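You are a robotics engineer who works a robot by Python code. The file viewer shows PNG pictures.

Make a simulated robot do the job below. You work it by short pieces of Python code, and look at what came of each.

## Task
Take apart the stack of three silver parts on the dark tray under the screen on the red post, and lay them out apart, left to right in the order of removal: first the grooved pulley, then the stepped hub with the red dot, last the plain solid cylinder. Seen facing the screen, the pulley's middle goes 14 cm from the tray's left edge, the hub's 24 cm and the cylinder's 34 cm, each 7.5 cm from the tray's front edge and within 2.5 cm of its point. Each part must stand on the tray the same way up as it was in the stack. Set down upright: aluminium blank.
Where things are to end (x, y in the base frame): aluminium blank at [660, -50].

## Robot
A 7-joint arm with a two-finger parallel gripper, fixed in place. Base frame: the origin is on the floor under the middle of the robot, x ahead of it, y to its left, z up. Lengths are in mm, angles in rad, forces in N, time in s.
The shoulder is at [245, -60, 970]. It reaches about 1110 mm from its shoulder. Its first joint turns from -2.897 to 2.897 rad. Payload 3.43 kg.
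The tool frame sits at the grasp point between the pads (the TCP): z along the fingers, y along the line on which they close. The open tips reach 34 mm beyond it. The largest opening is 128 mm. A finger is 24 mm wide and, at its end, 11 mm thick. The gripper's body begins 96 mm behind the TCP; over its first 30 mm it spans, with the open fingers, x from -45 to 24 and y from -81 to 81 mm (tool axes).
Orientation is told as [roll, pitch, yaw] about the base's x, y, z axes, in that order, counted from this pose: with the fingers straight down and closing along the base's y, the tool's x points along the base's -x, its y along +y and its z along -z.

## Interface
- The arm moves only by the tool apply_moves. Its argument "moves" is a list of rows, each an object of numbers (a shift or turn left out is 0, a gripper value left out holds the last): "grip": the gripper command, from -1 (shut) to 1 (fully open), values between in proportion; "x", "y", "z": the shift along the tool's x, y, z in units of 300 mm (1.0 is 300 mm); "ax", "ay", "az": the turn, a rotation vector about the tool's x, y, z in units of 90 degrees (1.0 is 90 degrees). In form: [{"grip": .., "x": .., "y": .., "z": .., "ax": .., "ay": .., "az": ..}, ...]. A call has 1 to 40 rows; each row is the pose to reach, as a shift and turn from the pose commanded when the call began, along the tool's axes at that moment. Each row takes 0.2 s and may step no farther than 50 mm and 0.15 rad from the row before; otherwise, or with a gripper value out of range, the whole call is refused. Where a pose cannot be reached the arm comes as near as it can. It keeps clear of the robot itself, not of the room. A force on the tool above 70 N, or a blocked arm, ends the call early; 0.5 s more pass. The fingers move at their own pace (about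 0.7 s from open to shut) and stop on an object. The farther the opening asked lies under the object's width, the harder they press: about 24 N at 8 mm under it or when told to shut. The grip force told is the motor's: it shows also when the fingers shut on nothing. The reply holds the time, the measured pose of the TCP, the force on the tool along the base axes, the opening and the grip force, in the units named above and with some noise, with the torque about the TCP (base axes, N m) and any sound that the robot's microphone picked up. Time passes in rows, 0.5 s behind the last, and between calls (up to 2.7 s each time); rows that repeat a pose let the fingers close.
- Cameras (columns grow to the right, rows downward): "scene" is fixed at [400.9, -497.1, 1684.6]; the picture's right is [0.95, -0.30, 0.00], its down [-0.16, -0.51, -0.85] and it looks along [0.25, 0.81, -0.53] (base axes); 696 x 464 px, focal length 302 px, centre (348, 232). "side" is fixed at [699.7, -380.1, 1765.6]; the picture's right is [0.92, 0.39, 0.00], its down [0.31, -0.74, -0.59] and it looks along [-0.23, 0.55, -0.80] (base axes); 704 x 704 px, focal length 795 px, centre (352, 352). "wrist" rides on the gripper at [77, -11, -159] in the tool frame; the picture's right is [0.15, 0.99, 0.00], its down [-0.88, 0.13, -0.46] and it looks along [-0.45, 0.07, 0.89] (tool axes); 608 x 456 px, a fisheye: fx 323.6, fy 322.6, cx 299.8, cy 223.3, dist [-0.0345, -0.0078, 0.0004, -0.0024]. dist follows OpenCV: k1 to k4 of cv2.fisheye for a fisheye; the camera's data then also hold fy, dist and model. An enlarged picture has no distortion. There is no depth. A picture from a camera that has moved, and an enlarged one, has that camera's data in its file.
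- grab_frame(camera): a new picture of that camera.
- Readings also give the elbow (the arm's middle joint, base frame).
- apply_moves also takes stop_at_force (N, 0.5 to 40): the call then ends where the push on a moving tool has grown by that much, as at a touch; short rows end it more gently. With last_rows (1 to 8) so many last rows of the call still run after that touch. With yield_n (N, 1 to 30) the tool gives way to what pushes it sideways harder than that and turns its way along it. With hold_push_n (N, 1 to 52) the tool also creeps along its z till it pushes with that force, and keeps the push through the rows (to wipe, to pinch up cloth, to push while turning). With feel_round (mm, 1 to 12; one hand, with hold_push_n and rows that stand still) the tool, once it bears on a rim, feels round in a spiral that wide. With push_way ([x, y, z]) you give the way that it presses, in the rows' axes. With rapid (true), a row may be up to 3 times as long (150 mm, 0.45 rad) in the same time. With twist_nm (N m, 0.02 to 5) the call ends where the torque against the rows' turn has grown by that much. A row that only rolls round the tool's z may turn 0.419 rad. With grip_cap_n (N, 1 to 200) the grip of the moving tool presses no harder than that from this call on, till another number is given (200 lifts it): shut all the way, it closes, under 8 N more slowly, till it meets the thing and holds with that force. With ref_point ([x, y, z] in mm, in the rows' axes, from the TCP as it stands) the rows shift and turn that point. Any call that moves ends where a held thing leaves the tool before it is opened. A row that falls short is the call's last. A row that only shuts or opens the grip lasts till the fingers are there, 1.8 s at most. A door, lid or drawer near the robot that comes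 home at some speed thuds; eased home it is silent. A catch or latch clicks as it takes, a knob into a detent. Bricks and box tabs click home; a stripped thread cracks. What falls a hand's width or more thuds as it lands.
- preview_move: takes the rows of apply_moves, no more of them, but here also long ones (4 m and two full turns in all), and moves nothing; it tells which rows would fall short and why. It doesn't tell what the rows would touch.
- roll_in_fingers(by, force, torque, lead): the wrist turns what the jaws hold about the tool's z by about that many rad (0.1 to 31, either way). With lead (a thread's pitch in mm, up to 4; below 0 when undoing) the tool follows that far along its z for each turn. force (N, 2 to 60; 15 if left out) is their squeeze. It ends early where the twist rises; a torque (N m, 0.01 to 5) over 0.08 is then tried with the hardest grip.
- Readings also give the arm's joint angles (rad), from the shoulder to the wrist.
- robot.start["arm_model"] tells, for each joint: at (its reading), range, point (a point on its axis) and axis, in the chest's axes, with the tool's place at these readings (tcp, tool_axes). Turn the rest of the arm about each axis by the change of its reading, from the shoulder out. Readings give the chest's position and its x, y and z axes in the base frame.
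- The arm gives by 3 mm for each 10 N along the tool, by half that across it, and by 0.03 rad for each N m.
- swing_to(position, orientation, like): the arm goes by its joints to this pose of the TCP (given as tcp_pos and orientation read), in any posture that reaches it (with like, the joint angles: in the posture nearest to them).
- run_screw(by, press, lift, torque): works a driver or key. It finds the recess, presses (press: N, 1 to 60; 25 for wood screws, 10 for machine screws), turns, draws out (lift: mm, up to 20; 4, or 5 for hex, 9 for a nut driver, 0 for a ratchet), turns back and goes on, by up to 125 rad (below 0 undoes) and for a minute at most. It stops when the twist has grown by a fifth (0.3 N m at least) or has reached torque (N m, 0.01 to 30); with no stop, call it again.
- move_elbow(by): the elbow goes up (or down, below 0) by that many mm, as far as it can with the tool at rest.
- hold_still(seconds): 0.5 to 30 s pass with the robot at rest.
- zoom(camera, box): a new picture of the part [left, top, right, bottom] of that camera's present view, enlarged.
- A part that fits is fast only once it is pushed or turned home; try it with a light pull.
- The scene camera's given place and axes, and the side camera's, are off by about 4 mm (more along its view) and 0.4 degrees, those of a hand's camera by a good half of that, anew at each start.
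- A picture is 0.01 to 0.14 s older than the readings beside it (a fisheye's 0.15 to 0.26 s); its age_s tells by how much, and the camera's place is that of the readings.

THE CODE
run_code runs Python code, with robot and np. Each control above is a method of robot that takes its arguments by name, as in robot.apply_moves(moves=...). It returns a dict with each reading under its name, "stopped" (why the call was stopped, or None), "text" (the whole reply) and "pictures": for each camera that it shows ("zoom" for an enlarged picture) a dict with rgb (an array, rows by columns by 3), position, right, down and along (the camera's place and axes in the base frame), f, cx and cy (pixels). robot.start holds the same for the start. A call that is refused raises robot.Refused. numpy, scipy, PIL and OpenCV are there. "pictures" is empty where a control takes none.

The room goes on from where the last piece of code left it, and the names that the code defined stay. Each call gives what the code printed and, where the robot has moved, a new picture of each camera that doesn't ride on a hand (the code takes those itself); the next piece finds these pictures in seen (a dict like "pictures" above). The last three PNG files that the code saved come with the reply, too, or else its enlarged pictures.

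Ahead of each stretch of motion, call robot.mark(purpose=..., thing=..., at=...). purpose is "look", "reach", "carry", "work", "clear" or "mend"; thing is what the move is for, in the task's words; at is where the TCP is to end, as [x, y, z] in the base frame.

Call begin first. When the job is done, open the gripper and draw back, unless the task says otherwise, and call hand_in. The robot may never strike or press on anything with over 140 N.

Request:
begin()

```text
The code runs in /workdir/runs/start0.
t: 0.0
tcp_pos: [461.2, 215.9, 1283.9]
orientation: [-0.002, 0.0, 0.001]
contact_force: [0.0, 0.2, 0.3]
moment: [0.01, -0.02, -0.01]
gripper_width: 128.1
finger_force: 0.1
joint angles: [-0.789, -0.204, 0.147, 1.585, 0.103, 1.752, 0.834]
elbow: [204.2, -93.5, 1420.7]
chest position: [257.9, 0.0, 966.6]
chest axes: [[0.9999, -0.0002, -0.0136], [0.0002, 1.0, 0.0], [0.0136, 0.0, 0.9999]]
at 0 s; pictures: scene, side
```

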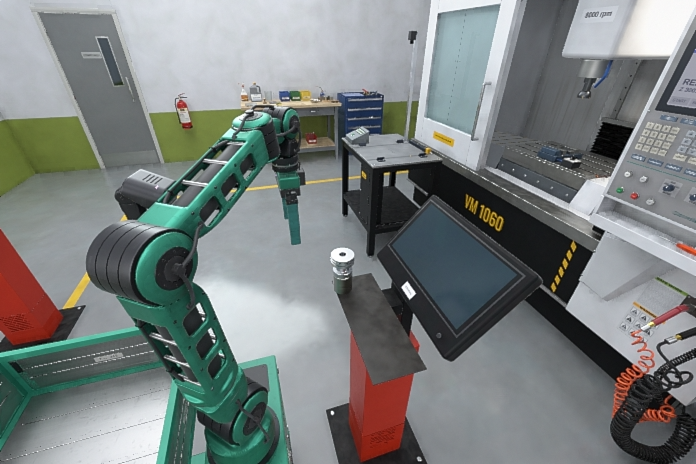

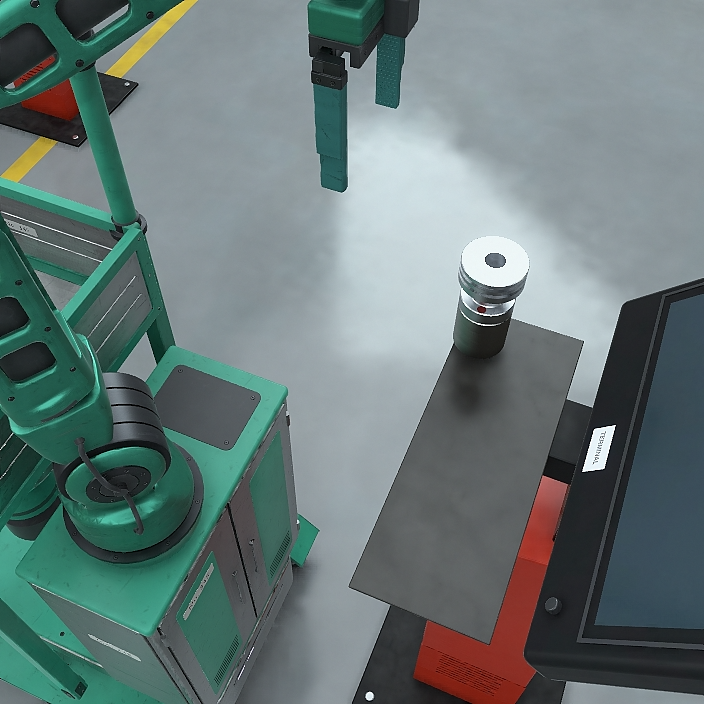

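```python
import cv2, json
from PIL import Image
print({k:(v if k!='pictures' else list(v)) for k,v in robot.start.items()})
for k,v in robot.start['pictures'].items():
    print(k,{a:b for a,b in v.items() if a!='rgb'})
z1=robot.zoom(camera='side',box=[424,225,564,365])
z2=robot.zoom(camera='scene',box=[305,235,385,315])
w=robot.grab_frame(camera='wrist')
for z,n in ((z1,'z1'),(z2,'z2'),(w,'w')):
    for k,v in z['pictures'].items():
        print(k,v['rgb'].shape,{a:b for a,b in v.items() if a!='rgb'})
        Image.fromarray(v['rgb']).save(n+'.png')
```

```text
{'stopped': None, 'text': 't: 0.0\ntcp_pos: [461.2, 215.9, 1283.9]\norientation: [-0.002, 0.0, 0.001]\ncontact_force: [0.0, 0.2, 0.3]\nmoment: [0.01, -0.02, -0.01]\ngripper_width: 128.1\nfinger_force: 0.1\njoint angles: [-0.789, -0.204, 0.147, 1.585, 0.103, 1.752, 0.834]\nelbow: [204.2, -93.5, 1420.7]\nchest position: [257.9, 0.0, 966.6]\nchest axes: [[0.9999, -0.0002, -0.0136], [0.0002, 1.0, 0.0], [0.0136, 0.0, 0.9999]]', 't': 0.0, 'tcp_pos': [461.2, 215.9, 1283.9], 'orientation': [-0.002, 0.0, 0.001], 'contact_force': [0.0, 0.2, 0.3], 'moment': [0.01, -0.02, -0.01], 'gripper_width': 128.1, 'finger_force': 0.1, 'joint angles': [-0.789, -0.204, 0.147, 1.585, 0.103, 1.752, 0.834], 'elbow': [204.2, -93.5, 1420.7], 'chest position': [257.9, 0.0, 966.6], 'chest axes': [[0.9999, -0.0002, -0.0136], [0.0002, 1.0, 0.0], [0.0136, 0.0, 0.9999]], 'pictures': ['scene', 'wrist', 'side'], 'arm_model': {'at': [-0.78924, -0.20508, 0.14748, 1.58546, 0.1021, 1.75214, 0.83392], 'range': [[-2.86234, 2.86234], [-1.46608, 2.05949], [-2.56563, 2.56563], [0.03491, 2.56563], [-1.46608, 1.46608], [-2.00713, 2.00713], [-3.00197, 3.00197]], 'point': [[-11.2, -60.0, -146.5], [-13.3, -60.0, 3.5], [-34.7, -79.8, 137.1], [-60.9, -93.1, 457.4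], [116.5, 153.5, 560.0], [173.1, 216.3, 577.1], [175.0, 216.2, 507.1]], 'axis': [[0.0136, 0.0, -0.9999], [-0.7098, 0.7043, -0.0097], [-0.1568, -0.1445, 0.977], [-0.803, 0.5946, -0.0409], [0.1483, 0.1329, -0.98], [-0.7399, 0.6724, -0.0208], [0.0276, -0.0006, -0.9996]], 'slides': [False, False, False, False, False, False, False], 'tcp': [180.0, 216.1, 326.2], 'tool_axes': [[-0.9996, 0.0006, -0.0276], [0.0006, 1.0, -0.0006], [0.0276, -0.0006, -0.9996]]}}
scene {'position': array([ 400.9, -497.1, 1684.6]), 'right': array([ 0.9539, -0.3001,  0.    ]), 'down': array([-0.1596, -0.5071, -0.847 ]), 'along': array([ 0.2542,  0.8079, -0.5316]), 'f': 302.0, 'cx': 348.0, 'cy': 232.0, 'age_s': 0.026}
wrist {'position': array([ 384. ,  204.3, 1442.8]), 'right': array([-1.460e-01,  9.892e-01, -1.000e-04]), 'down': array([0.8806, 0.13  , 0.4556]), 'along': array([ 0.4507,  0.0664, -0.8902]), 'f': 323.6, 'cx': 299.8, 'cy': 223.3, 'fy': 322.6, 'dist': array([-0.0345, -0.0078,  0.0004, -0.0024]), 'model': 'fisheye', 'age_s': 0.181}
side {'position': array([ 699.7, -380.1, 1765.6]), 'right': array([0.9201, 0.3916, 0.    ]), 'down': array([ 0.3149, -0.7398, -0.5946]), 'along': array([-0.2329,  0.5471, -0.804 ]), 'f': 795.0, 'cx': 352.0, 'cy': 352.0, 'age_s': 0.024}
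zoom (704, 704, 3) {'position': array([ 699.7, -380.1, 1765.6]), 'right': array([0.9201, 0.3916, 0.    ]), 'down': array([ 0.3149, -0.7398, -0.5946]), 'along': array([-0.2329,  0.5471, -0.804 ]), 'f': 3997.9, 'cx': -362.1, 'cy': 638.6, 'age_s': 0.024}
zoom (464, 696, 3) {'position': array([ 400.9, -497.1, 1684.6]), 'right': array([ 0.9539, -0.3001,  0.    ]), 'down': array([-0.1596, -0.5071, -0.847 ]), 'along': array([ 0.2542,  0.8079, -0.5316]), 'f': 1751.8, 'cx': 365.4, 'cy': -17.4, 'age_s': 0.026}
wrist (456, 608, 3) {'position': array([ 384. ,  204.3, 1442.8]), 'right': array([-1.460e-01,  9.892e-01, -1.000e-04]), 'down': array([0.8806, 0.13  , 0.4556]), 'along': array([ 0.4507,  0.0664, -0.8902]), 'f': 323.6, 'cx': 299.8, 'cy': 223.3, 'fy': 322.6, 'dist': array([-0.0345, -0.0078,  0.0004, -0.0024]), 'model': 'fisheye', 'age_s': 0.181}
at 0 s; pictures: z1.png, z2.png, w.png
```

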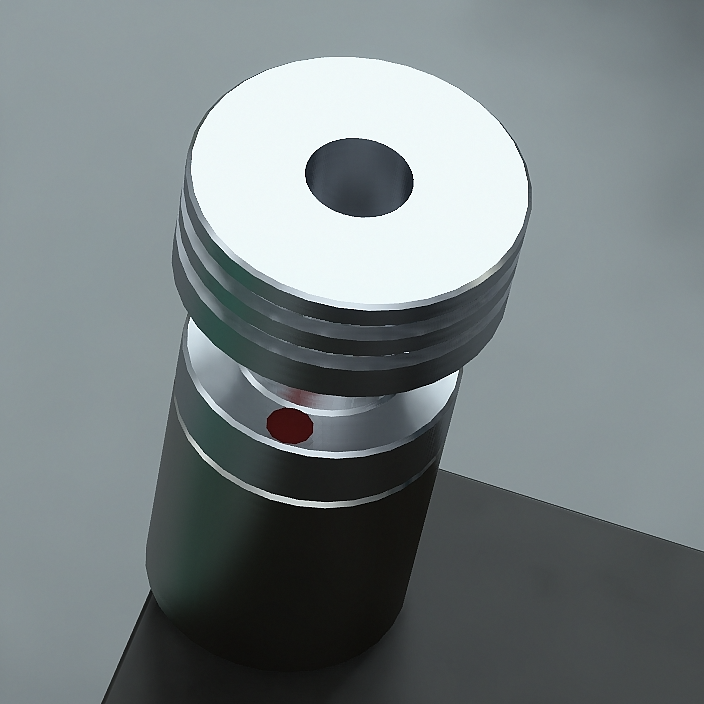

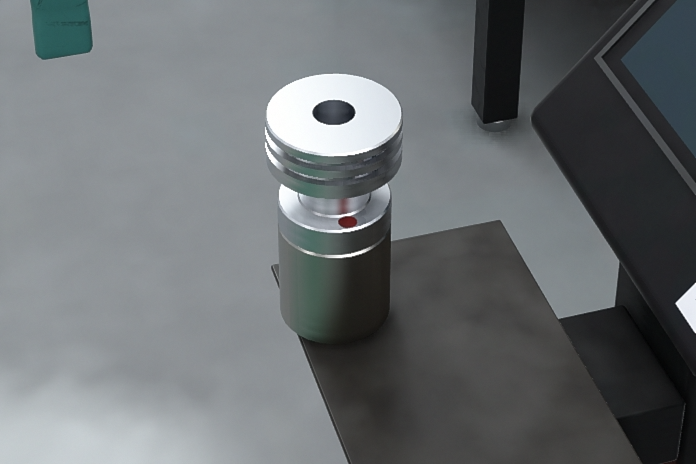

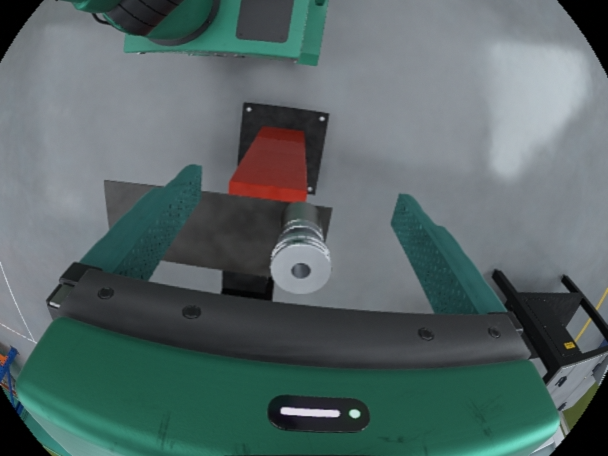

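```python
P={}
P['side_stack']=z1['pictures']['zoom']; P['scene_stack']=z2['pictures']['zoom']; P['w0']=w['pictures']['wrist']
def zm(name,cam,box):
    z=robot.zoom(camera=cam,box=box)['pictures']['zoom']; P[name]=z
    Image.fromarray(z['rgb']).save(name+'.png')
    print(name,z['rgb'].shape,{a:b for a,b in z.items() if a!='rgb'})
    return z
zm('w_stack','wrist',[240,185,370,305])
zm('scene_tray','scene',[290,260,470,390])
zm('side_tray','side',[320,310,660,650])
```

```text
w_stack (608, 608, 3) {'position': array([ 384. ,  204.3, 1442.8]), 'right': array([-1.460e-01,  9.892e-01, -1.000e-04]), 'down': array([0.8806, 0.13  , 0.4556]), 'along': array([ 0.4507,  0.0664, -0.8902]), 'f': 1455.5, 'cx': 278.8, 'cy': 200.1, 'age_s': 0.181}
scene_tray (464, 696, 3) {'position': array([ 400.9, -497.1, 1684.6]), 'right': array([ 0.9539, -0.3001,  0.    ]), 'down': array([-0.1596, -0.5071, -0.847 ]), 'along': array([ 0.2542,  0.8079, -0.5316]), 'f': 1078.0, 'cx': 233.8, 'cy': -99.9, 'age_s': 0.026}
side_tray (704, 704, 3) {'position': array([ 699.7, -380.1, 1765.6]), 'right': array([0.9201, 0.3916, 0.    ]), 'down': array([ 0.3149, -0.7398, -0.5946]), 'along': array([-0.2329,  0.5471, -0.804 ]), 'f': 1646.2, 'cx': 66.3, 'cy': 87.0, 'age_s': 0.024}
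at 0 s; pictures: w_stack.png, scene_tray.png, side_tray.png
```

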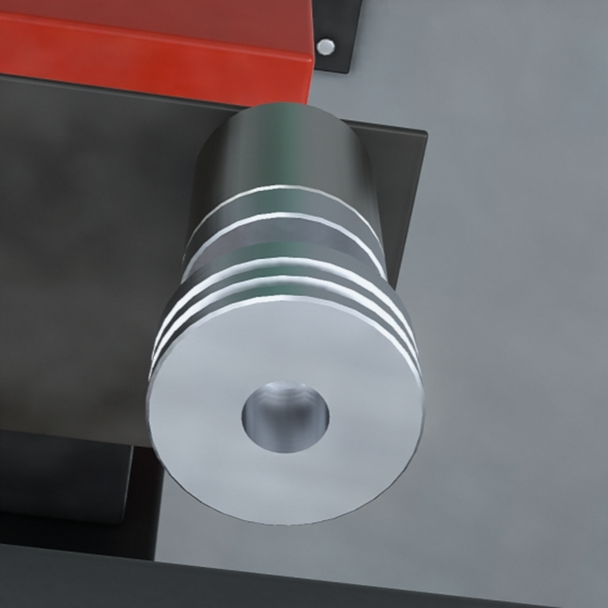

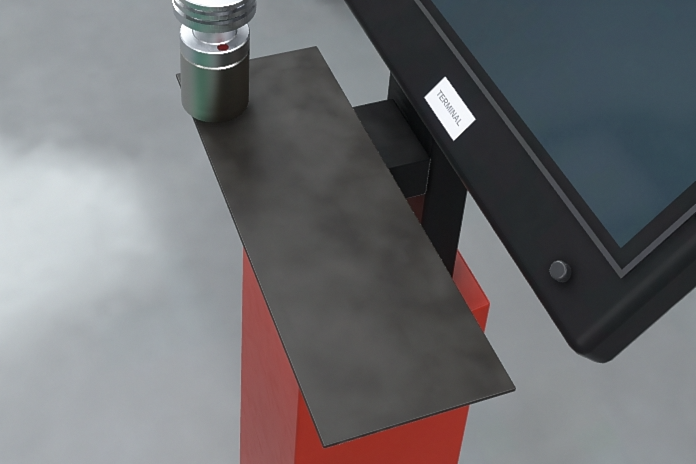

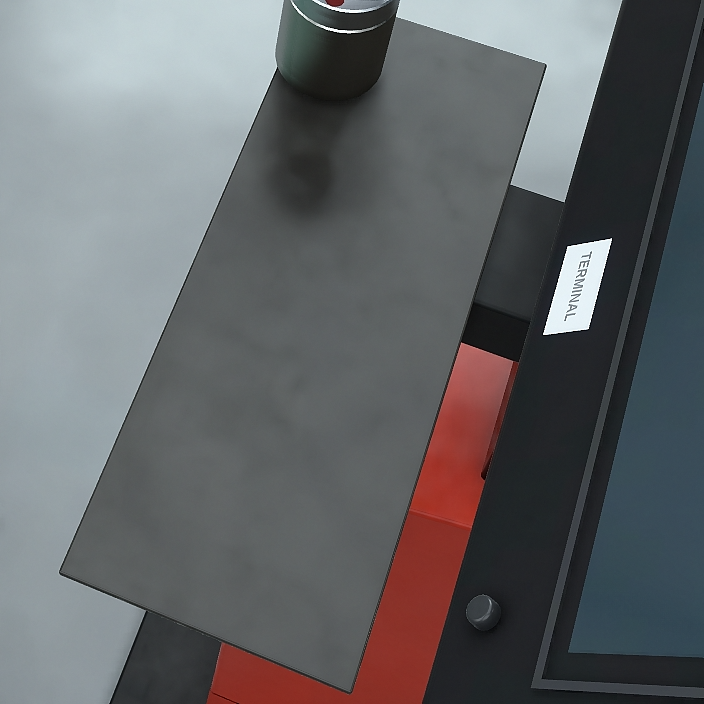

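```python
def ray(p,u,v):
    x=(u-p['cx'])/p['f']; y=(v-p['cy'])/p.get('fy',p['f'])
    if p.get('model')=='fisheye':
        K=np.array([[p['f'],0,p['cx']],[0,p['fy'],p['cy']],[0,0,1]])
        x,y=cv2.fisheye.undistortPoints(np.array([[[u,v]]],float),K,np.array(p['dist']))[0,0]
    d=x*p['right']+y*p['down']+p['along']
    return np.array(p['position']),d/np.linalg.norm(d)
def proj(p,X):
    X=np.atleast_2d(X)-p['position']
    c=np.stack([X@p['right'],X@p['down'],X@p['along']],1)
    if p.get('model')=='fisheye':
        K=np.array([[p['f'],0,p['cx']],[0,p['fy'],p['cy']],[0,0,1]])
        return cv2.fisheye.projectPoints(c.reshape(-1,1,3),np.zeros(3),np.zeros(3),K,np.array(p['dist']))[0].reshape(-1,2)
    return np.stack([p['cx']+p['f']*c[:,0]/c[:,2],p['cy']+p['f']*c[:,1]/c[:,2]],1)
def tri(obs):
    A=np.zeros((3,3));b=np.zeros(3);R=[]
    for n,u,v in obs:
        o,d=ray(P[n],u,v);M=np.eye(3)-np.outer(d,d);A+=M;b+=M@o;R.append((o,M))
    X=np.linalg.solve(A,b)
    return X.round(1),[round(float(np.linalg.norm(M@(X-o))),1) for o,M in R]
def onz(n,u,v,z):
    o,d=ray(P[n],u,v);return o+d*(z-o[2])/d[2]
np.set_printoptions(suppress=True,precision=3)
print('pulley top',tri([('side_stack',359,177.5),('scene_stack',334,112),('w_stack',285.5,417)]))
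print('FL',tri([('scene_stack',272,265.5),('w_stack',428.5,131.5)]))
print('BL',tri([('scene_stack',500,220.5),('side_tray',546,64.5)]))
print('FR',tri([('scene_tray',324.5,445),('side_tray',59.5,572.5),('w0',104.5,180.5)]))
print('BR',tri([('scene_tray',515,388.5),('side_tray',351.5,691.5)]))
print('label',tri([('scene_tray',444,77),('side_tray',611.5,238.5)]),tri([('scene_tray',454,140),('side_tray',543.5,334.5)]))
print('knob',tri([('scene_tray',559,270),('side_tray',482,610)]))
```

```text
pulley top (array([ 611.7,  238.2, 1120.9]), [3.0, 2.8, 1.4])
FL (array([587.2, 287.5, 976.9]), [1.7, 1.7])
BL (array([730.2, 274.9, 988.2]), [0.7, 0.7])
FR (array([ 585.6, -113.3,  978.7]), [3.3, 4.0, 1.4])
BR (array([ 731.3, -115.9,  983.6]), [1.6, 1.6])
label (array([ 781.4,  114.6, 1068.4]), [0.4, 0.4]) (array([ 764.4,   59.3, 1051.8]), [0.4, 0.4])
knob (array([ 769.5,  -87.9, 1063.1]), [1.5, 1.5])
at 0 s; pictures: none, as the robot has not moved
```

```python
zm('side_fing','side',[270,20,450,200])
zm('scene_fing','scene',[245,165,345,255])
zm('w_left','wrist',[85,140,245,300])
```

```text
side_fing (704, 704, 3) {'position': array([ 699.7, -380.1, 1765.6]), 'right': array([0.92 , 0.392, 0.   ]), 'down': array([ 0.315, -0.74 , -0.595]), 'along': array([-0.233,  0.547, -0.804]), 'f': 3109.5, 'cx': 320.7, 'cy': 1298.5, 'age_s': 0.024}
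scene_fing (464, 696, 3) {'position': array([ 400.9, -497.1, 1684.6]), 'right': array([ 0.954, -0.3  ,  0.   ]), 'down': array([-0.16 , -0.507, -0.847]), 'along': array([ 0.254,  0.808, -0.532]), 'f': 1557.2, 'cx': 621.2, 'cy': 345.4, 'age_s': 0.026}
w_left (608, 608, 3) {'position': array([ 384. ,  204.3, 1442.8]), 'right': array([-0.146,  0.989, -0.   ]), 'down': array([0.881, 0.13 , 0.456]), 'along': array([ 0.451,  0.066, -0.89 ]), 'f': 923.9, 'cx': 765.9, 'cy': 316.4, 'age_s': 0.181}
at 0 s; pictures: side_fing.png, scene_fing.png, w_left.png
```

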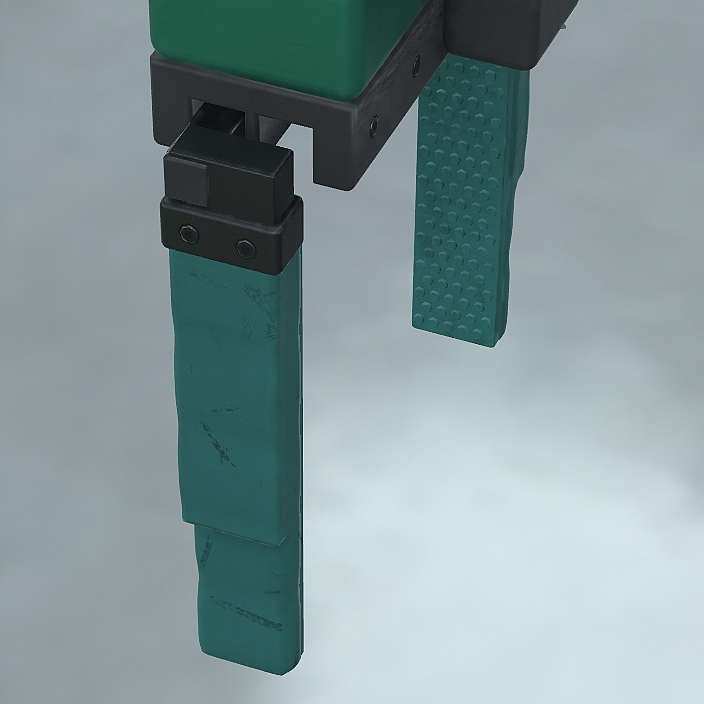

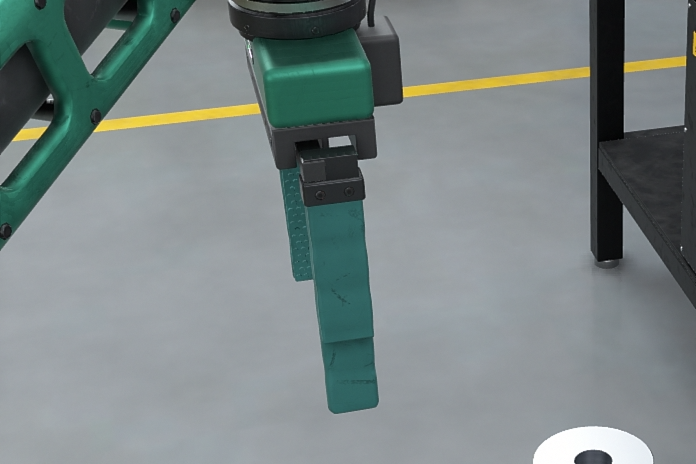

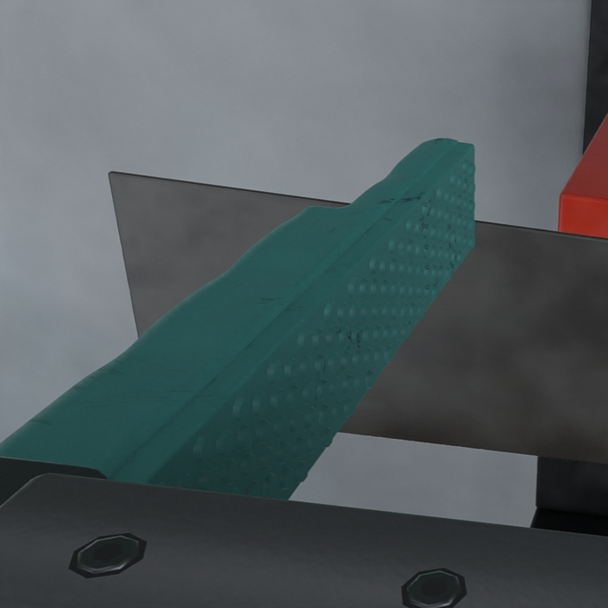

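```python
from scipy.optimize import least_squares
from scipy.spatial.transform import Rotation as Rot
def cam_of(n): return 'side' if n.startswith('side') else 'scene' if n.startswith('scene') else 'wrist'
CI={'side':0,'scene':1,'wrist':2}
def corr(n,c):
    p=dict(P[n]); k=c[6*CI[cam_of(n)]:][:6]; R=Rot.from_rotvec(k[3:]).as_matrix()
    p['position']=p['position']+k[:3]
    for a in('right','down','along'): p[a]=R@p[a]
    return p
for n in ('side_fing','scene_fing'): print(n,proj(P[n],[[449.2,279.9,1249.9],[473.2,279.9,1249.9],[449.2,140.9,1249.9],[473.2,140.9,1249.9],[473.2,151.9,1249.9]]))
print(proj(P['w_left'],[[449.2,151.9,1249.9],[473.2,151.9,1249.9]]))
def res(q,show=False):
    c=q[:18]; tx,ty,tz,yaw,L,W=q[18:24]; top=q[24:27]; l1=q[27:30]; l2=q[30:33]
    ex=np.array([np.cos(yaw),np.sin(yaw),0]);ey=np.array([-np.sin(yaw),np.cos(yaw),0])
    FL=np.array([tx,ty,tz]);BL=FL+W*ex;FR=FL-L*ey;BR=FR+W*ex
    O=[(top,'side_stack',359,177.5,.3),(top,'scene_stack',334,112,.4),(top,'w_stack',285.5,417,.3),
       (FL,'scene_stack',272,265.5,.7),(FL,'w_stack',428,133,.7),
       (BL,'scene_stack',500,220.5,.7),(BL,'side_tray',546,64.5,.7),
       (FR,'scene_tray',324.5,445,.7),(FR,'side_tray',59.5,572.5,.7),(FR,'w_left',108.5,173,.7),
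       (BR,'scene_tray',515,388.5,.7),(BR,'side_tray',351.5,691.5,.7),
       (l1,'scene_tray',444,77,.7),(l1,'side_tray',611.5,238.5,.7),(l2,'scene_tray',454,140,.7),(l2,'side_tray',543.5,334.5,.7),
       ([449.2,279.9,1249.9],'side_fing',412,326,1.2),([473.2,279.9,1249.9],'side_fing',495,347,1.2),([449.2,279.9,1249.9],'scene_fing',293,281,1.2),
       ([461.2,141.5,1249.9],'scene_fing',354,411,1.5),([461.2,141.5,1249.9],'side_fing',243,665,1.5)]
    r=[]
    for X,n,u,v,s in O:
        p=corr(n,c); e=(proj(p,X)[0]-[u,v])*((np.array(X)-p['position'])@p['along'])/p['f']
        if show: print(n,np.round(X,1),e.round(2))
        r+=list(e/s)
    for i,(sp,sa) in enumerate(((4,.007),(4,.007),(2.3,.004))):
        r+=list(c[6*i:6*i+3]/sp)+list(c[6*i+3:6*i+6]/sa)
    return np.array(r)
q0=np.r_[np.zeros(18),586,288,980,0,400,150,611,238,1120,781,114,1068,764,59,1051]
s=least_squares(res,q0,x_scale='jac');res(s.x,True);C=s.x[:18];print(C.reshape(3,6));print(s.x[18:],s.cost)
print(np.sqrt(np.diag(np.linalg.inv(s.jac.T@s.jac)))[18:27])
```

```text
side_fing [[424.981 327.249]
 [508.568 349.062]
 [212.149 651.649]
 [302.603 678.077]
 [320.407 649.635]]
scene_fing [[286.729 285.453]
 [329.695 279.07 ]
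 [322.833 421.233]
 [371.82  412.83 ]
 [368.041 400.83 ]]
[[479.164 142.106]
 [478.512 244.827]]
side_stack [ 611.8  238.3 1120.3] [0.02 0.01]
scene_stack [ 611.8  238.3 1120.3] [-0.04 -0.01]
w_stack [ 611.8  238.3 1120.3] [-0.01 -0.  ]
scene_stack [585.7 284.9 978.5] [ 0.08 -0.05]
w_stack [585.7 284.9 978.5] [-0.27 -0.01]
scene_stack [732.7 285.1 978.5] [-0.19 -0.55]
side_tray [732.7 285.1 978.5] [-0.07  0.18]
scene_tray [ 586.1 -113.5  978.5] [-0.27  0.64]
side_tray [ 586.1 -113.5  978.5] [ 0.41 -0.28]
w_left [ 586.1 -113.5  978.5] [0.2 0. ]
scene_tray [ 733.1 -113.3  978.5] [ 0.29 -0.27]
side_tray [ 733.1 -113.3  978.5] [-0.31  0.15]
scene_tray [ 783.9  120.6 1061.9] [0.16 0.18]
side_tray [ 783.9  120.6 1061.9] [-0.03 -0.25]
scene_tray [ 766.8   64.7 1045.2] [-0.06 -0.07]
side_tray [ 766.8   64.7 1045.2] [0.01 0.1 ]
side_fing [ 449.2  279.9 1249.9] [-0.28  0.01]
side_fing [ 473.2  279.9 1249.9] [-0.02  0.22]
scene_fing [ 449.2  279.9 1249.9] [0.47 0.53]
scene_fing [ 461.2  141.5 1249.9] [-0.22  0.26]
side_fing [ 461.2  141.5 1249.9] [ 0.12 -0.26]
[[ 0.053  3.381 -2.809  0.    -0.001 -0.003]
 [-2.475 -5.421  0.055  0.001 -0.004  0.005]
 [ 0.91  -1.128 -1.733 -0.    -0.    -0.   ]]
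[ 585.707  284.946  978.49     0.001  398.415  147.019  611.82   238.29
 1120.256  783.918  120.615 1061.909  766.771   64.678 1045.249] 4.694878854450206
[1.142 2.687 2.954 0.003 1.996 0.9   0.912 2.097 2.031]
at 0 s; pictures: none, as the robot has not moved
```

```python
for n in list(P): 
    if not n.endswith('_c'): P[n+'_c']=corr(n,C)
def big(n,box,sc,name,gam=0.6):
    im=P[n]['rgb'][box[1]:box[3],box[0]:box[2]]
    im=(255*(im/255.)**gam).astype(np.uint8)
    im=cv2.resize(im,None,fx=sc,fy=sc,interpolation=cv2.INTER_CUBIC)
    Image.fromarray(im).save(name)
def fitc(obs,x0,fix=None):
    def r(q):
        out=[]
        for n,pts in obs.items():
            for u,v in pts:
                X=onz(n,u,v,q[2]); out.append(np.hypot(X[0]-q[0],X[1]-q[1])-q[3])
        if fix:
            for i,(val,sg) in fix.items(): out.append((q[i]-val)/sg*0.4)
        return out
    s=least_squares(r,x0);return s.x.round(1),np.round(np.std(s.fun),2)
print('pulley top',fitc({'side_stack_c':[(191,160),(528,195),(345,57),(370,305)],'scene_stack_c':[(267,113),(401,113),(334,74),(334,154)],'w_stack_c':[(149,415),(422,420),(285,301),(285,524)]},[611,238,1120,33]))
print('pulley bot',fitc({'side_stack_c':[(350,397),(172,262),(220,352),(480,357)],'scene_stack_c':[(334,198),(280,184),(390,182)],'w_stack_c':[(285,241),(180,284),(395,291)]},[611,238,1090,33]))
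print('flange top',fitc({'side_stack_c':[(335,459),(230,428),(440,414)],'scene_stack_c':[(334,234),(279,204),(391,202)],'w_stack_c':[(285,212),(200,247),(370,253)]},[611,238,1060,33]))
print('joint',fitc({'side_stack_c':[(325,505),(200,453),(420,478)],'scene_stack_c':[(334,255),(290,243),(380,243)],'w_stack_c':[(285,186),(200,224),(370,228)]},[611,238,1050,33]))
print('bottom',fitc({'side_stack_c':[(290,670),(146,565),(170,625),(380,645)],'scene_stack_c':[(334,344),(300,335),(380,329)],'w_stack_c':[(285,101),(235,114),(340,120)]},[611,238,980,33]))
big('scene_stack',[240,60,430,360],4,'a.png',0.8)
```

```text
pulley top (array([ 611.9,  238.3, 1119.9,   36.6]), np.float64(0.25))
pulley bot (array([ 612.1,  238.1, 1091. ,   38.1]), np.float64(0.38))
flange top (array([ 611.6,  237.4, 1061.8,   31.4]), np.float64(0.3))
joint (array([ 612.2,  237.9, 1046.6,   32.7]), np.float64(0.41))
bottom (array([612.1, 237.7, 981. ,  32.4]), np.float64(0.48))
at 0 s; pictures: a.png
```

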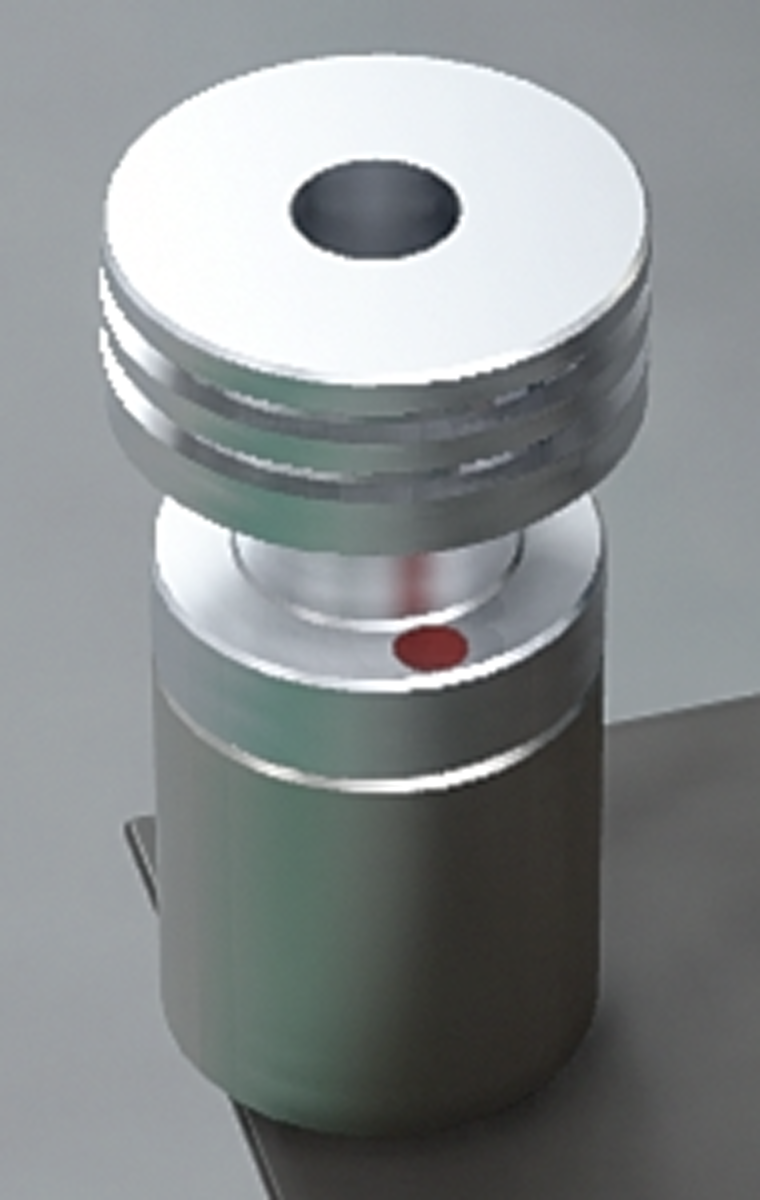

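```python
R0=np.diag([-1.,1,-1])
last=robot.start
def Rt(r): return Rot.from_euler('xyz',r['orientation']).as_matrix()@R0
def g_of(wd): return float(np.clip(wd/64-1,-1,1))
def curve(pts,rad=30):
    pts=[np.array(p,float) for p in pts]; out=[pts[0]]
    for i in range(1,len(pts)-1):
        a,b,c=pts[i-1:i+2]; la=np.linalg.norm(a-b); lc=np.linalg.norm(c-b)
        rr=rad[i-1] if hasattr(rad,'__len__') else rad
        ra=min(rr,la*(1 if i==1 else .5)); rc=min(rr,lc*(1 if i==len(pts)-2 else .5))
        p0=b+(a-b)/la*ra; p2=b+(c-b)/lc*rc
        out+=[(1-t)**2*p0+2*t*(1-t)*b+t*t*p2 for t in np.linspace(0,1,20)]
    out.append(pts[-1]); return np.array(out)
def sample(path,vmax=40,acc=12):
    s=np.r_[0,np.cumsum(np.linalg.norm(np.diff(path,axis=0),axis=1))];L=s[-1]
    n=1
    while True:
        v=np.array([min(vmax,acc*(i+.6),acc*(n-i-.4)) for i in range(n)])
        if v.sum()>=L: break
        n+=1
    t=np.cumsum(v)*L/v.sum()
    return np.stack([np.interp(t,s,path[:,k]) for k in range(3)],1)
def rows_for(way,rad=30,vmax=40,acc=12,width=None,level=False,wfrac=(0,0.8)):
    p0=np.array(last['tcp_pos']);R=Rt(last)
    S=sample(curve([p0]+list(way),rad),vmax,acc);n=len(S);rows=[]
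    rv=Rot.from_matrix(R.T@R0).as_rotvec()/(np.pi/2) if level else np.zeros(3)
    for i,p in enumerate(S):
        d=R.T@(p-p0)/300;f=(i+1)/n
        r=dict(x=float(d[0]),y=float(d[1]),z=float(d[2]))
        if level: r.update(ax=float(rv[0]*f),ay=float(rv[1]*f),az=float(rv[2]*f))
        if width is not None and f>=wfrac[0]: r['grip']=g_of(width)
        rows.append(r)
    return rows
def do(rows,**k):
    global last
    last=robot.apply_moves(moves=rows,**k);print(last['text']);print('stopped:',last['stopped']);return last
p0=np.array(last['tcp_pos'])
pv=[dict(zip('xyz',map(float,R0.T@(np.array(p)-p0)/300))) for p in [(612,238,1180),(612,238,1128),(612,238,1170),(660,150,1170),(660,150,1017),(612,238,1140),(612,238,1085),(660,50,1120),(660,50,1017),(612,238,1040),(660,-50,1120),(660,-50,1035)]]
print(robot.preview_move(moves=pv)['text'])
```

```text
every row is in reach
at 0 s; pictures: scene, side
```

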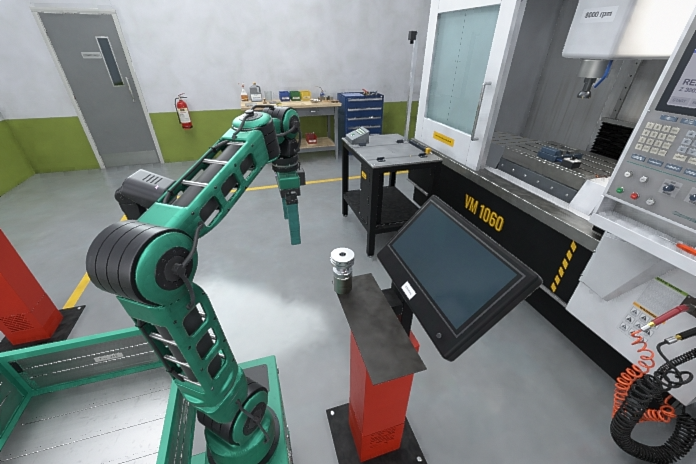

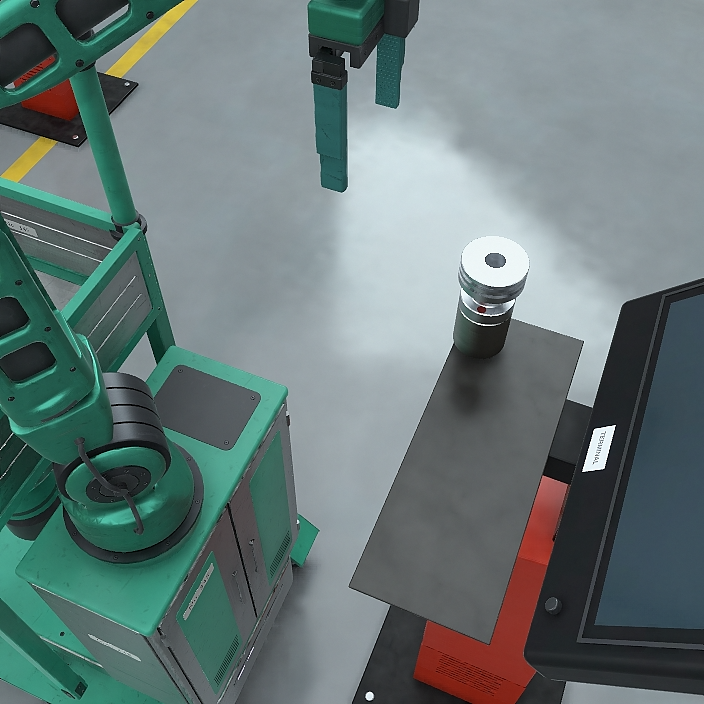

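```python
robot.mark(purpose='reach',thing='grooved pulley',at=[612,238,1129])
do(rows_for([(612,238,1215),(612,238,1170)],rad=60,width=104,level=True))
def zc(name,cam,box):
    z=robot.zoom(camera=cam,box=box)['pictures']['zoom']; P[name]=z; P[name+'_c']=corr(name,C)
    Image.fromarray(z['rgb']).save(name+'.png'); return z
def overlay(name,circs,pts=(),out=None):
    im=P[name]['rgb'].copy();p=P[name+'_c'];t=np.linspace(0,2*np.pi,73)
    for x,y,z,r in circs:
        for u,v in proj(p,np.stack([x+r*np.cos(t),y+r*np.sin(t),z+0*t],1)): cv2.circle(im,(int(round(u)),int(round(v))),1,(255,0,255),-1)
    for X in pts:
        u,v=proj(p,X)[0];cv2.drawMarker(im,(int(round(u)),int(round(v))),(255,255,0),cv2.MARKER_CROSS,9,1)
    Image.fromarray(im).save((out or name)+'.png')
def tips():
    R=Rt(last);p=np.array(last['tcp_pos']);h=last['gripper_width']/2
    return [p+R@np.array([a,b,34]) for a in(-12,12) for b in(-h,h)]
stack=[(612,238,1120,36.6),(612,238,1091,38),(612,238,1047,32.5)]
zc('w1','wrist',[180,120,420,360]);overlay('w1',stack,tips())
zc('side1','side',[410,170,600,360]);overlay('side1',stack,tips())
zc('scene1','scene',[290,210,400,300]);overlay('scene1',stack,tips())
```

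```text
t: 2.9
tcp_pos: [608.9, 238.3, 1169.3]
orientation: [0.0, 0.001, -0.001]
contact_force: [-0.5, 0.0, 1.5]
moment: [-0.02, -0.01, 0.01]
gripper_width: 103.9
finger_force: 0.1
joint angles: [-0.71, 0.019, 0.016, 1.644, 0.072, 1.468, 0.656]
elbow: [285.9, -26.0, 1427.4]
joints allow a turn about the tool's z of: [3.316, -4.712]
chest position: [257.9, 0.0, 966.6]
chest axes: [[0.9999, -0.0002, -0.0136], [0.0002, 1.0, 0.0], [0.0136, 0.0, 0.9999]]
stopped: None
at 3 s; pictures: scene, side, w1.png, side1.png, scene1.png
```

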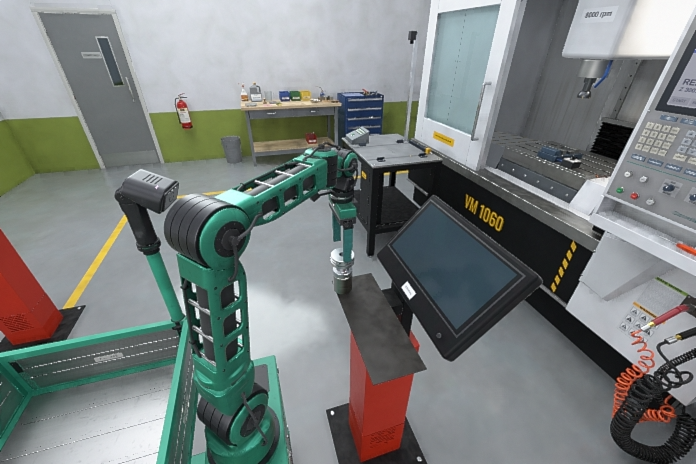

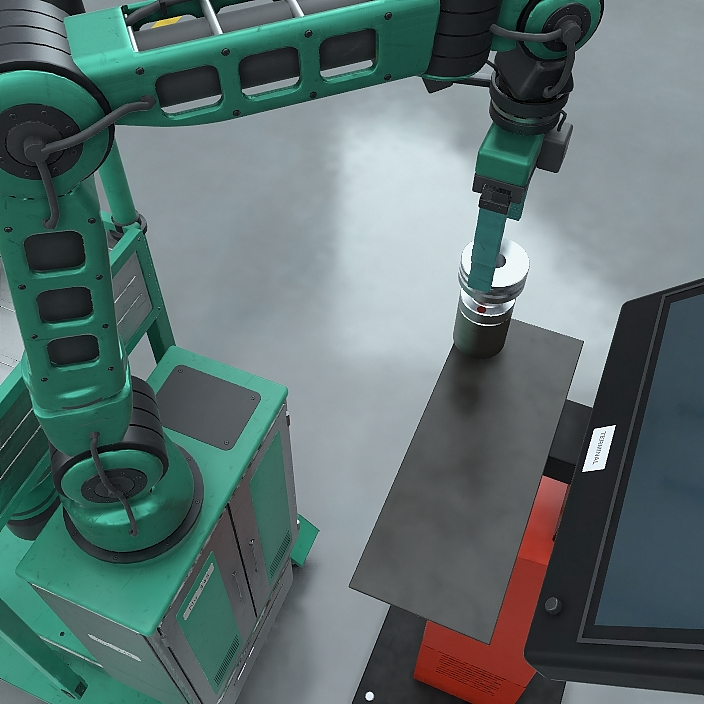

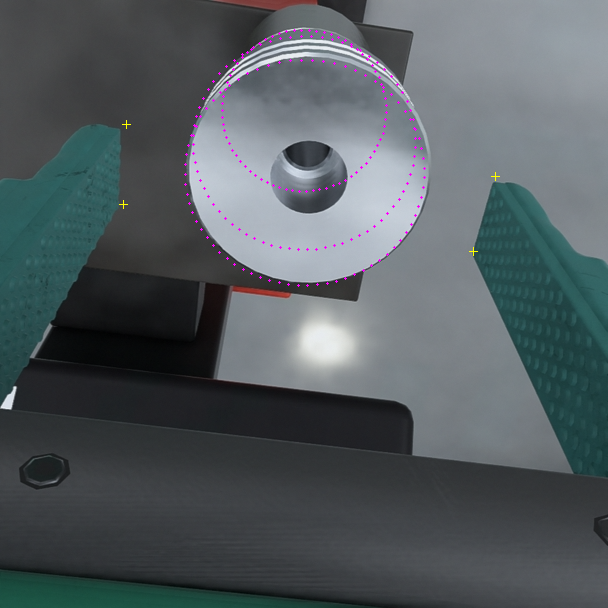

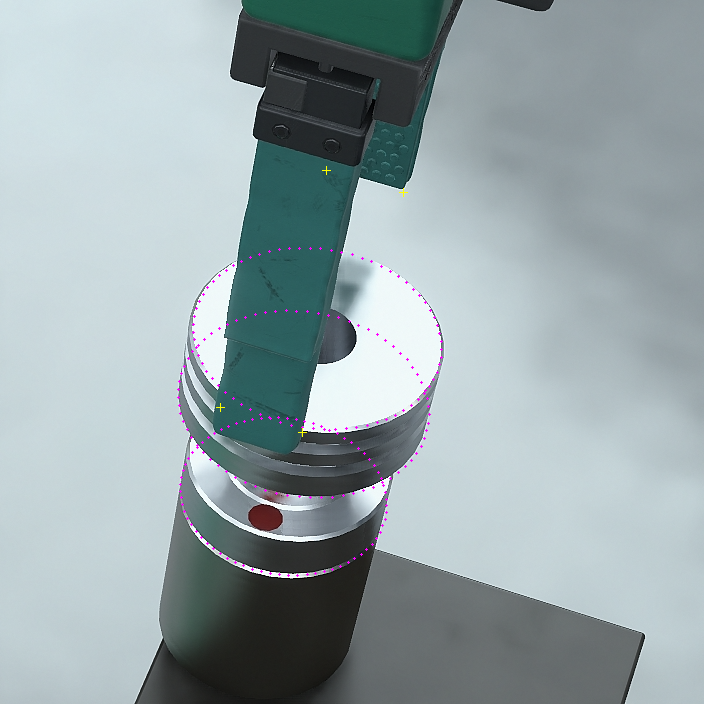

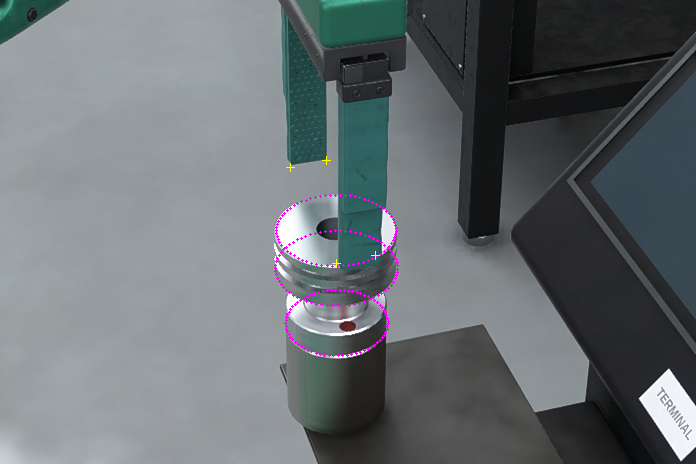

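```python
print(P['w1']['position'],P['w1']['along'])
for i in range(3):
    g=robot.grab_frame(camera='wrist');print(g['text'][:200],g['pictures']['wrist']['position'])
print(fitc({'side_stack_c':[(191,160),(528,195),(345,57),(370,305)],'scene_stack_c':[(267,113),(401,113),(334,74),(334,154)],'w1_c':[(190,165),(428,168),(310,57),(310,283)]},[611,238,1120,33]))
print(onz('w1_c',309,177,1120),onz('w1',309,177,1120))
print(tri([('w1_c',309,177),('w_stack_c',285.5,417)]),tri([('w1_c',412.5,32),('w_stack_c',428,133)]))
print(tri([('w1_c',358,300.5),('side1_c',643,633),('scene1_c',483,324.5)]))
```

```text
[ 532.3  226.8 1329.1] [ 0.45   0.068 -0.89 ]
taken [ 532.3  226.8 1329.1]
taken [ 532.3  226.8 1329.1]
taken [ 532.3  226.8 1329.1]
(array([ 611.7,  239.3, 1119. ,   36.7]), np.float64(0.26))
[ 610.622  239.237 1120.   ] [ 610.305  240.532 1120.   ]
(array([ 609.3,  238.5, 1123.6]), [0.5, 0.5]) (array([584.5, 285. , 981.1]), [0.3, 0.3])
(array([733. , 286.7, 977.1]), [0.2, 0.5, 0.6])
at 3 s; pictures: none, as the robot has not moved
```

```python
rows=rows_for([(610.5,239,1129)],vmax=20,acc=10)
rows+= [dict(rows[-1]),dict(rows[-1],grip=-1)]
do(rows)
zc('w2','wrist',[180,120,420,360]);overlay('w2',stack[:1],tips())
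zc('side2','side',[410,190,600,380]);overlay('side2',stack[:1],tips())
zc('scene2','scene',[290,220,400,300]);overlay('scene2',stack[:1],tips())
```

```text
t: 5.2
tcp_pos: [613.0, 240.0, 1128.1]
orientation: [-0.001, 0.003, 0.001]
contact_force: [-0.9, -1.0, -0.5]
mean force: [-0.13, -0.15, 0.04]
moment: [0.01, 0.08, -0.01]
gripper_width: 75.7
finger_force: 24.1
joint angles: [-0.688, 0.03, 0.033, 1.73, 0.044, 1.374, 0.677]
elbow: [287.7, -24.7, 1425.7]
joints allow a turn about the tool's z of: [2.269, -4.538]
chest position: [257.9, 0.1, 966.6]
chest axes: [[0.9999, -0.0002, -0.0137], [0.0002, 1.0, 0.0], [0.0137, 0.0, 0.9999]]
stopped: None
at 5 s; pictures: scene, side, w2.png, side2.png, scene2.png
```

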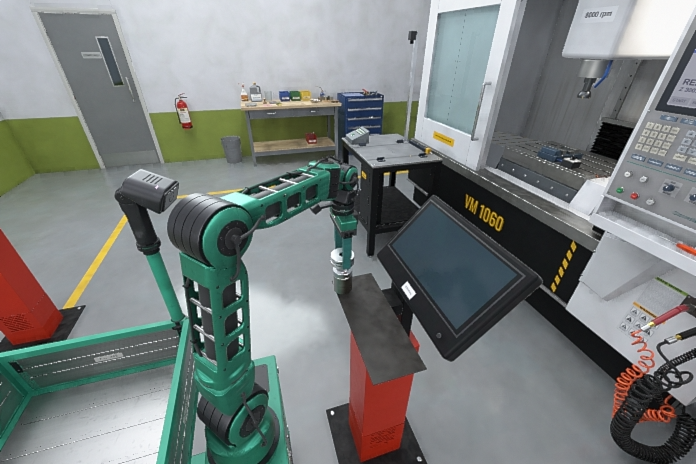

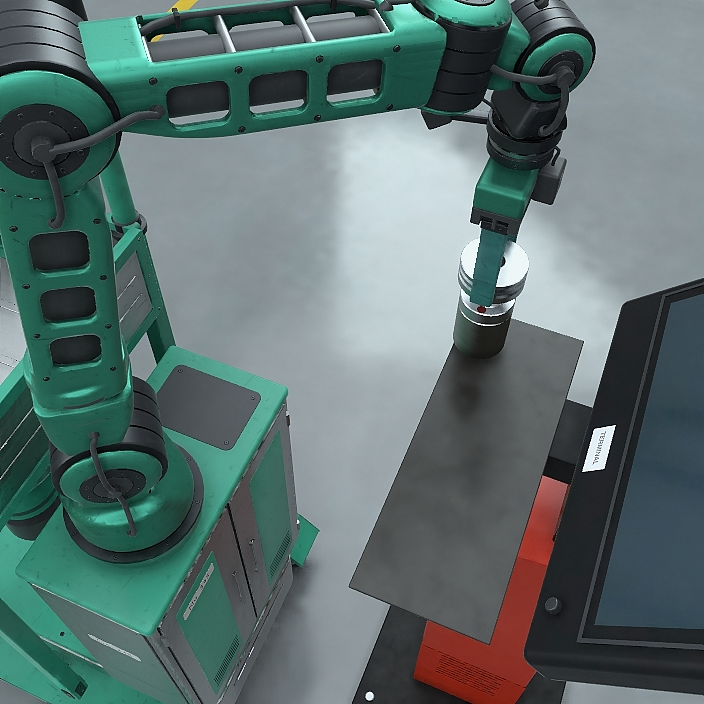

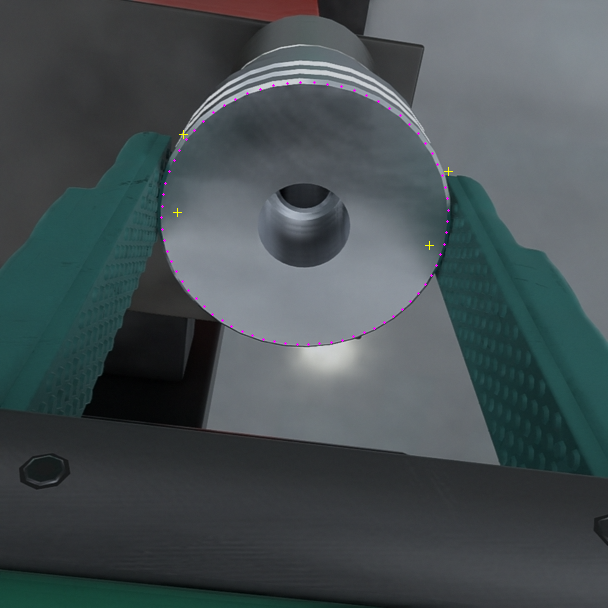

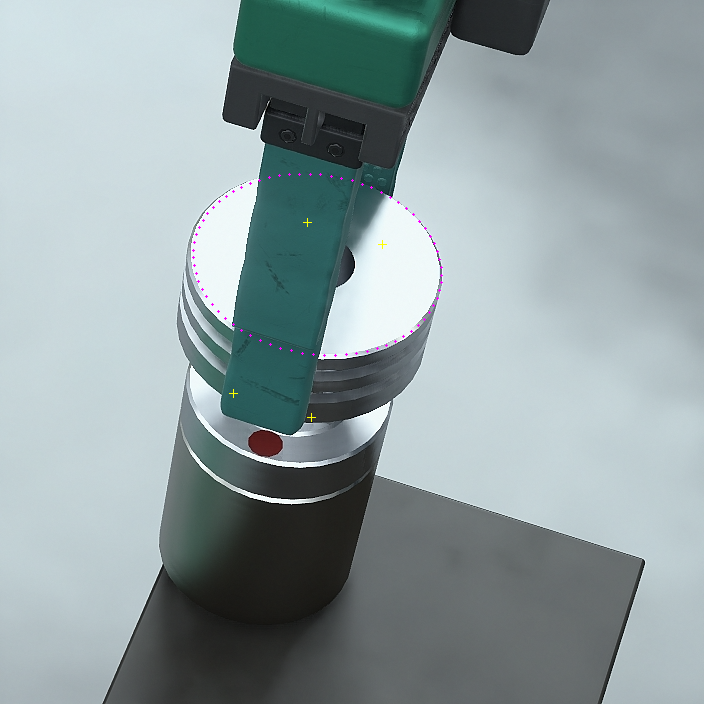

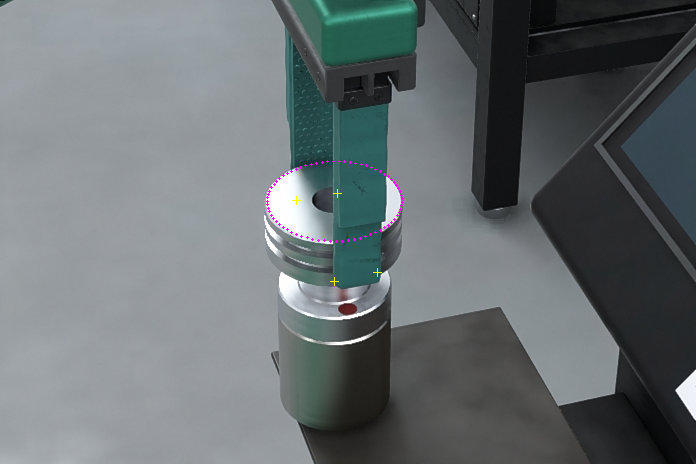

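```python
robot.mark(purpose='carry',thing='grooved pulley',at=[661,149,1017])
do(rows_for([(613,240,1160),(661,149,1160),(661,149,1028)],rad=[22,35],vmax=35,acc=9))
zc('w3','wrist',[150,90,470,410]);overlay('w3',[(660,149,979,38)],tips())
zc('side3','side',[410,250,620,460]);overlay('side3',[(660,149,979,38)],tips())
zc('scene3','scene',[305,245,415,325]);overlay('scene3',[(660,149,979,38)],tips())
```

```text
t: 7.8
tcp_pos: [659.2, 148.0, 1030.7]
orientation: [-0.003, 0.001, 0.001]
contact_force: [0.0, 0.5, -3.4]
moment: [-0.01, 0.02, 0.0]
gripper_width: 75.7
finger_force: 23.7
joint angles: [-0.555, 0.049, -0.073, 1.957, 0.009, 1.124, 0.476]
elbow: [301.6, -29.1, 1425.1]
joints allow a turn about the tool's z of: [2.443, -3.491]
chest position: [258.1, 0.1, 966.5]
chest axes: [[0.9999, -0.0002, -0.0138], [0.0002, 1.0, 0.0], [0.0138, 0.0, 0.9999]]
stopped: None
at 8 s; pictures: scene, side, w3.png, side3.png, scene3.png
```

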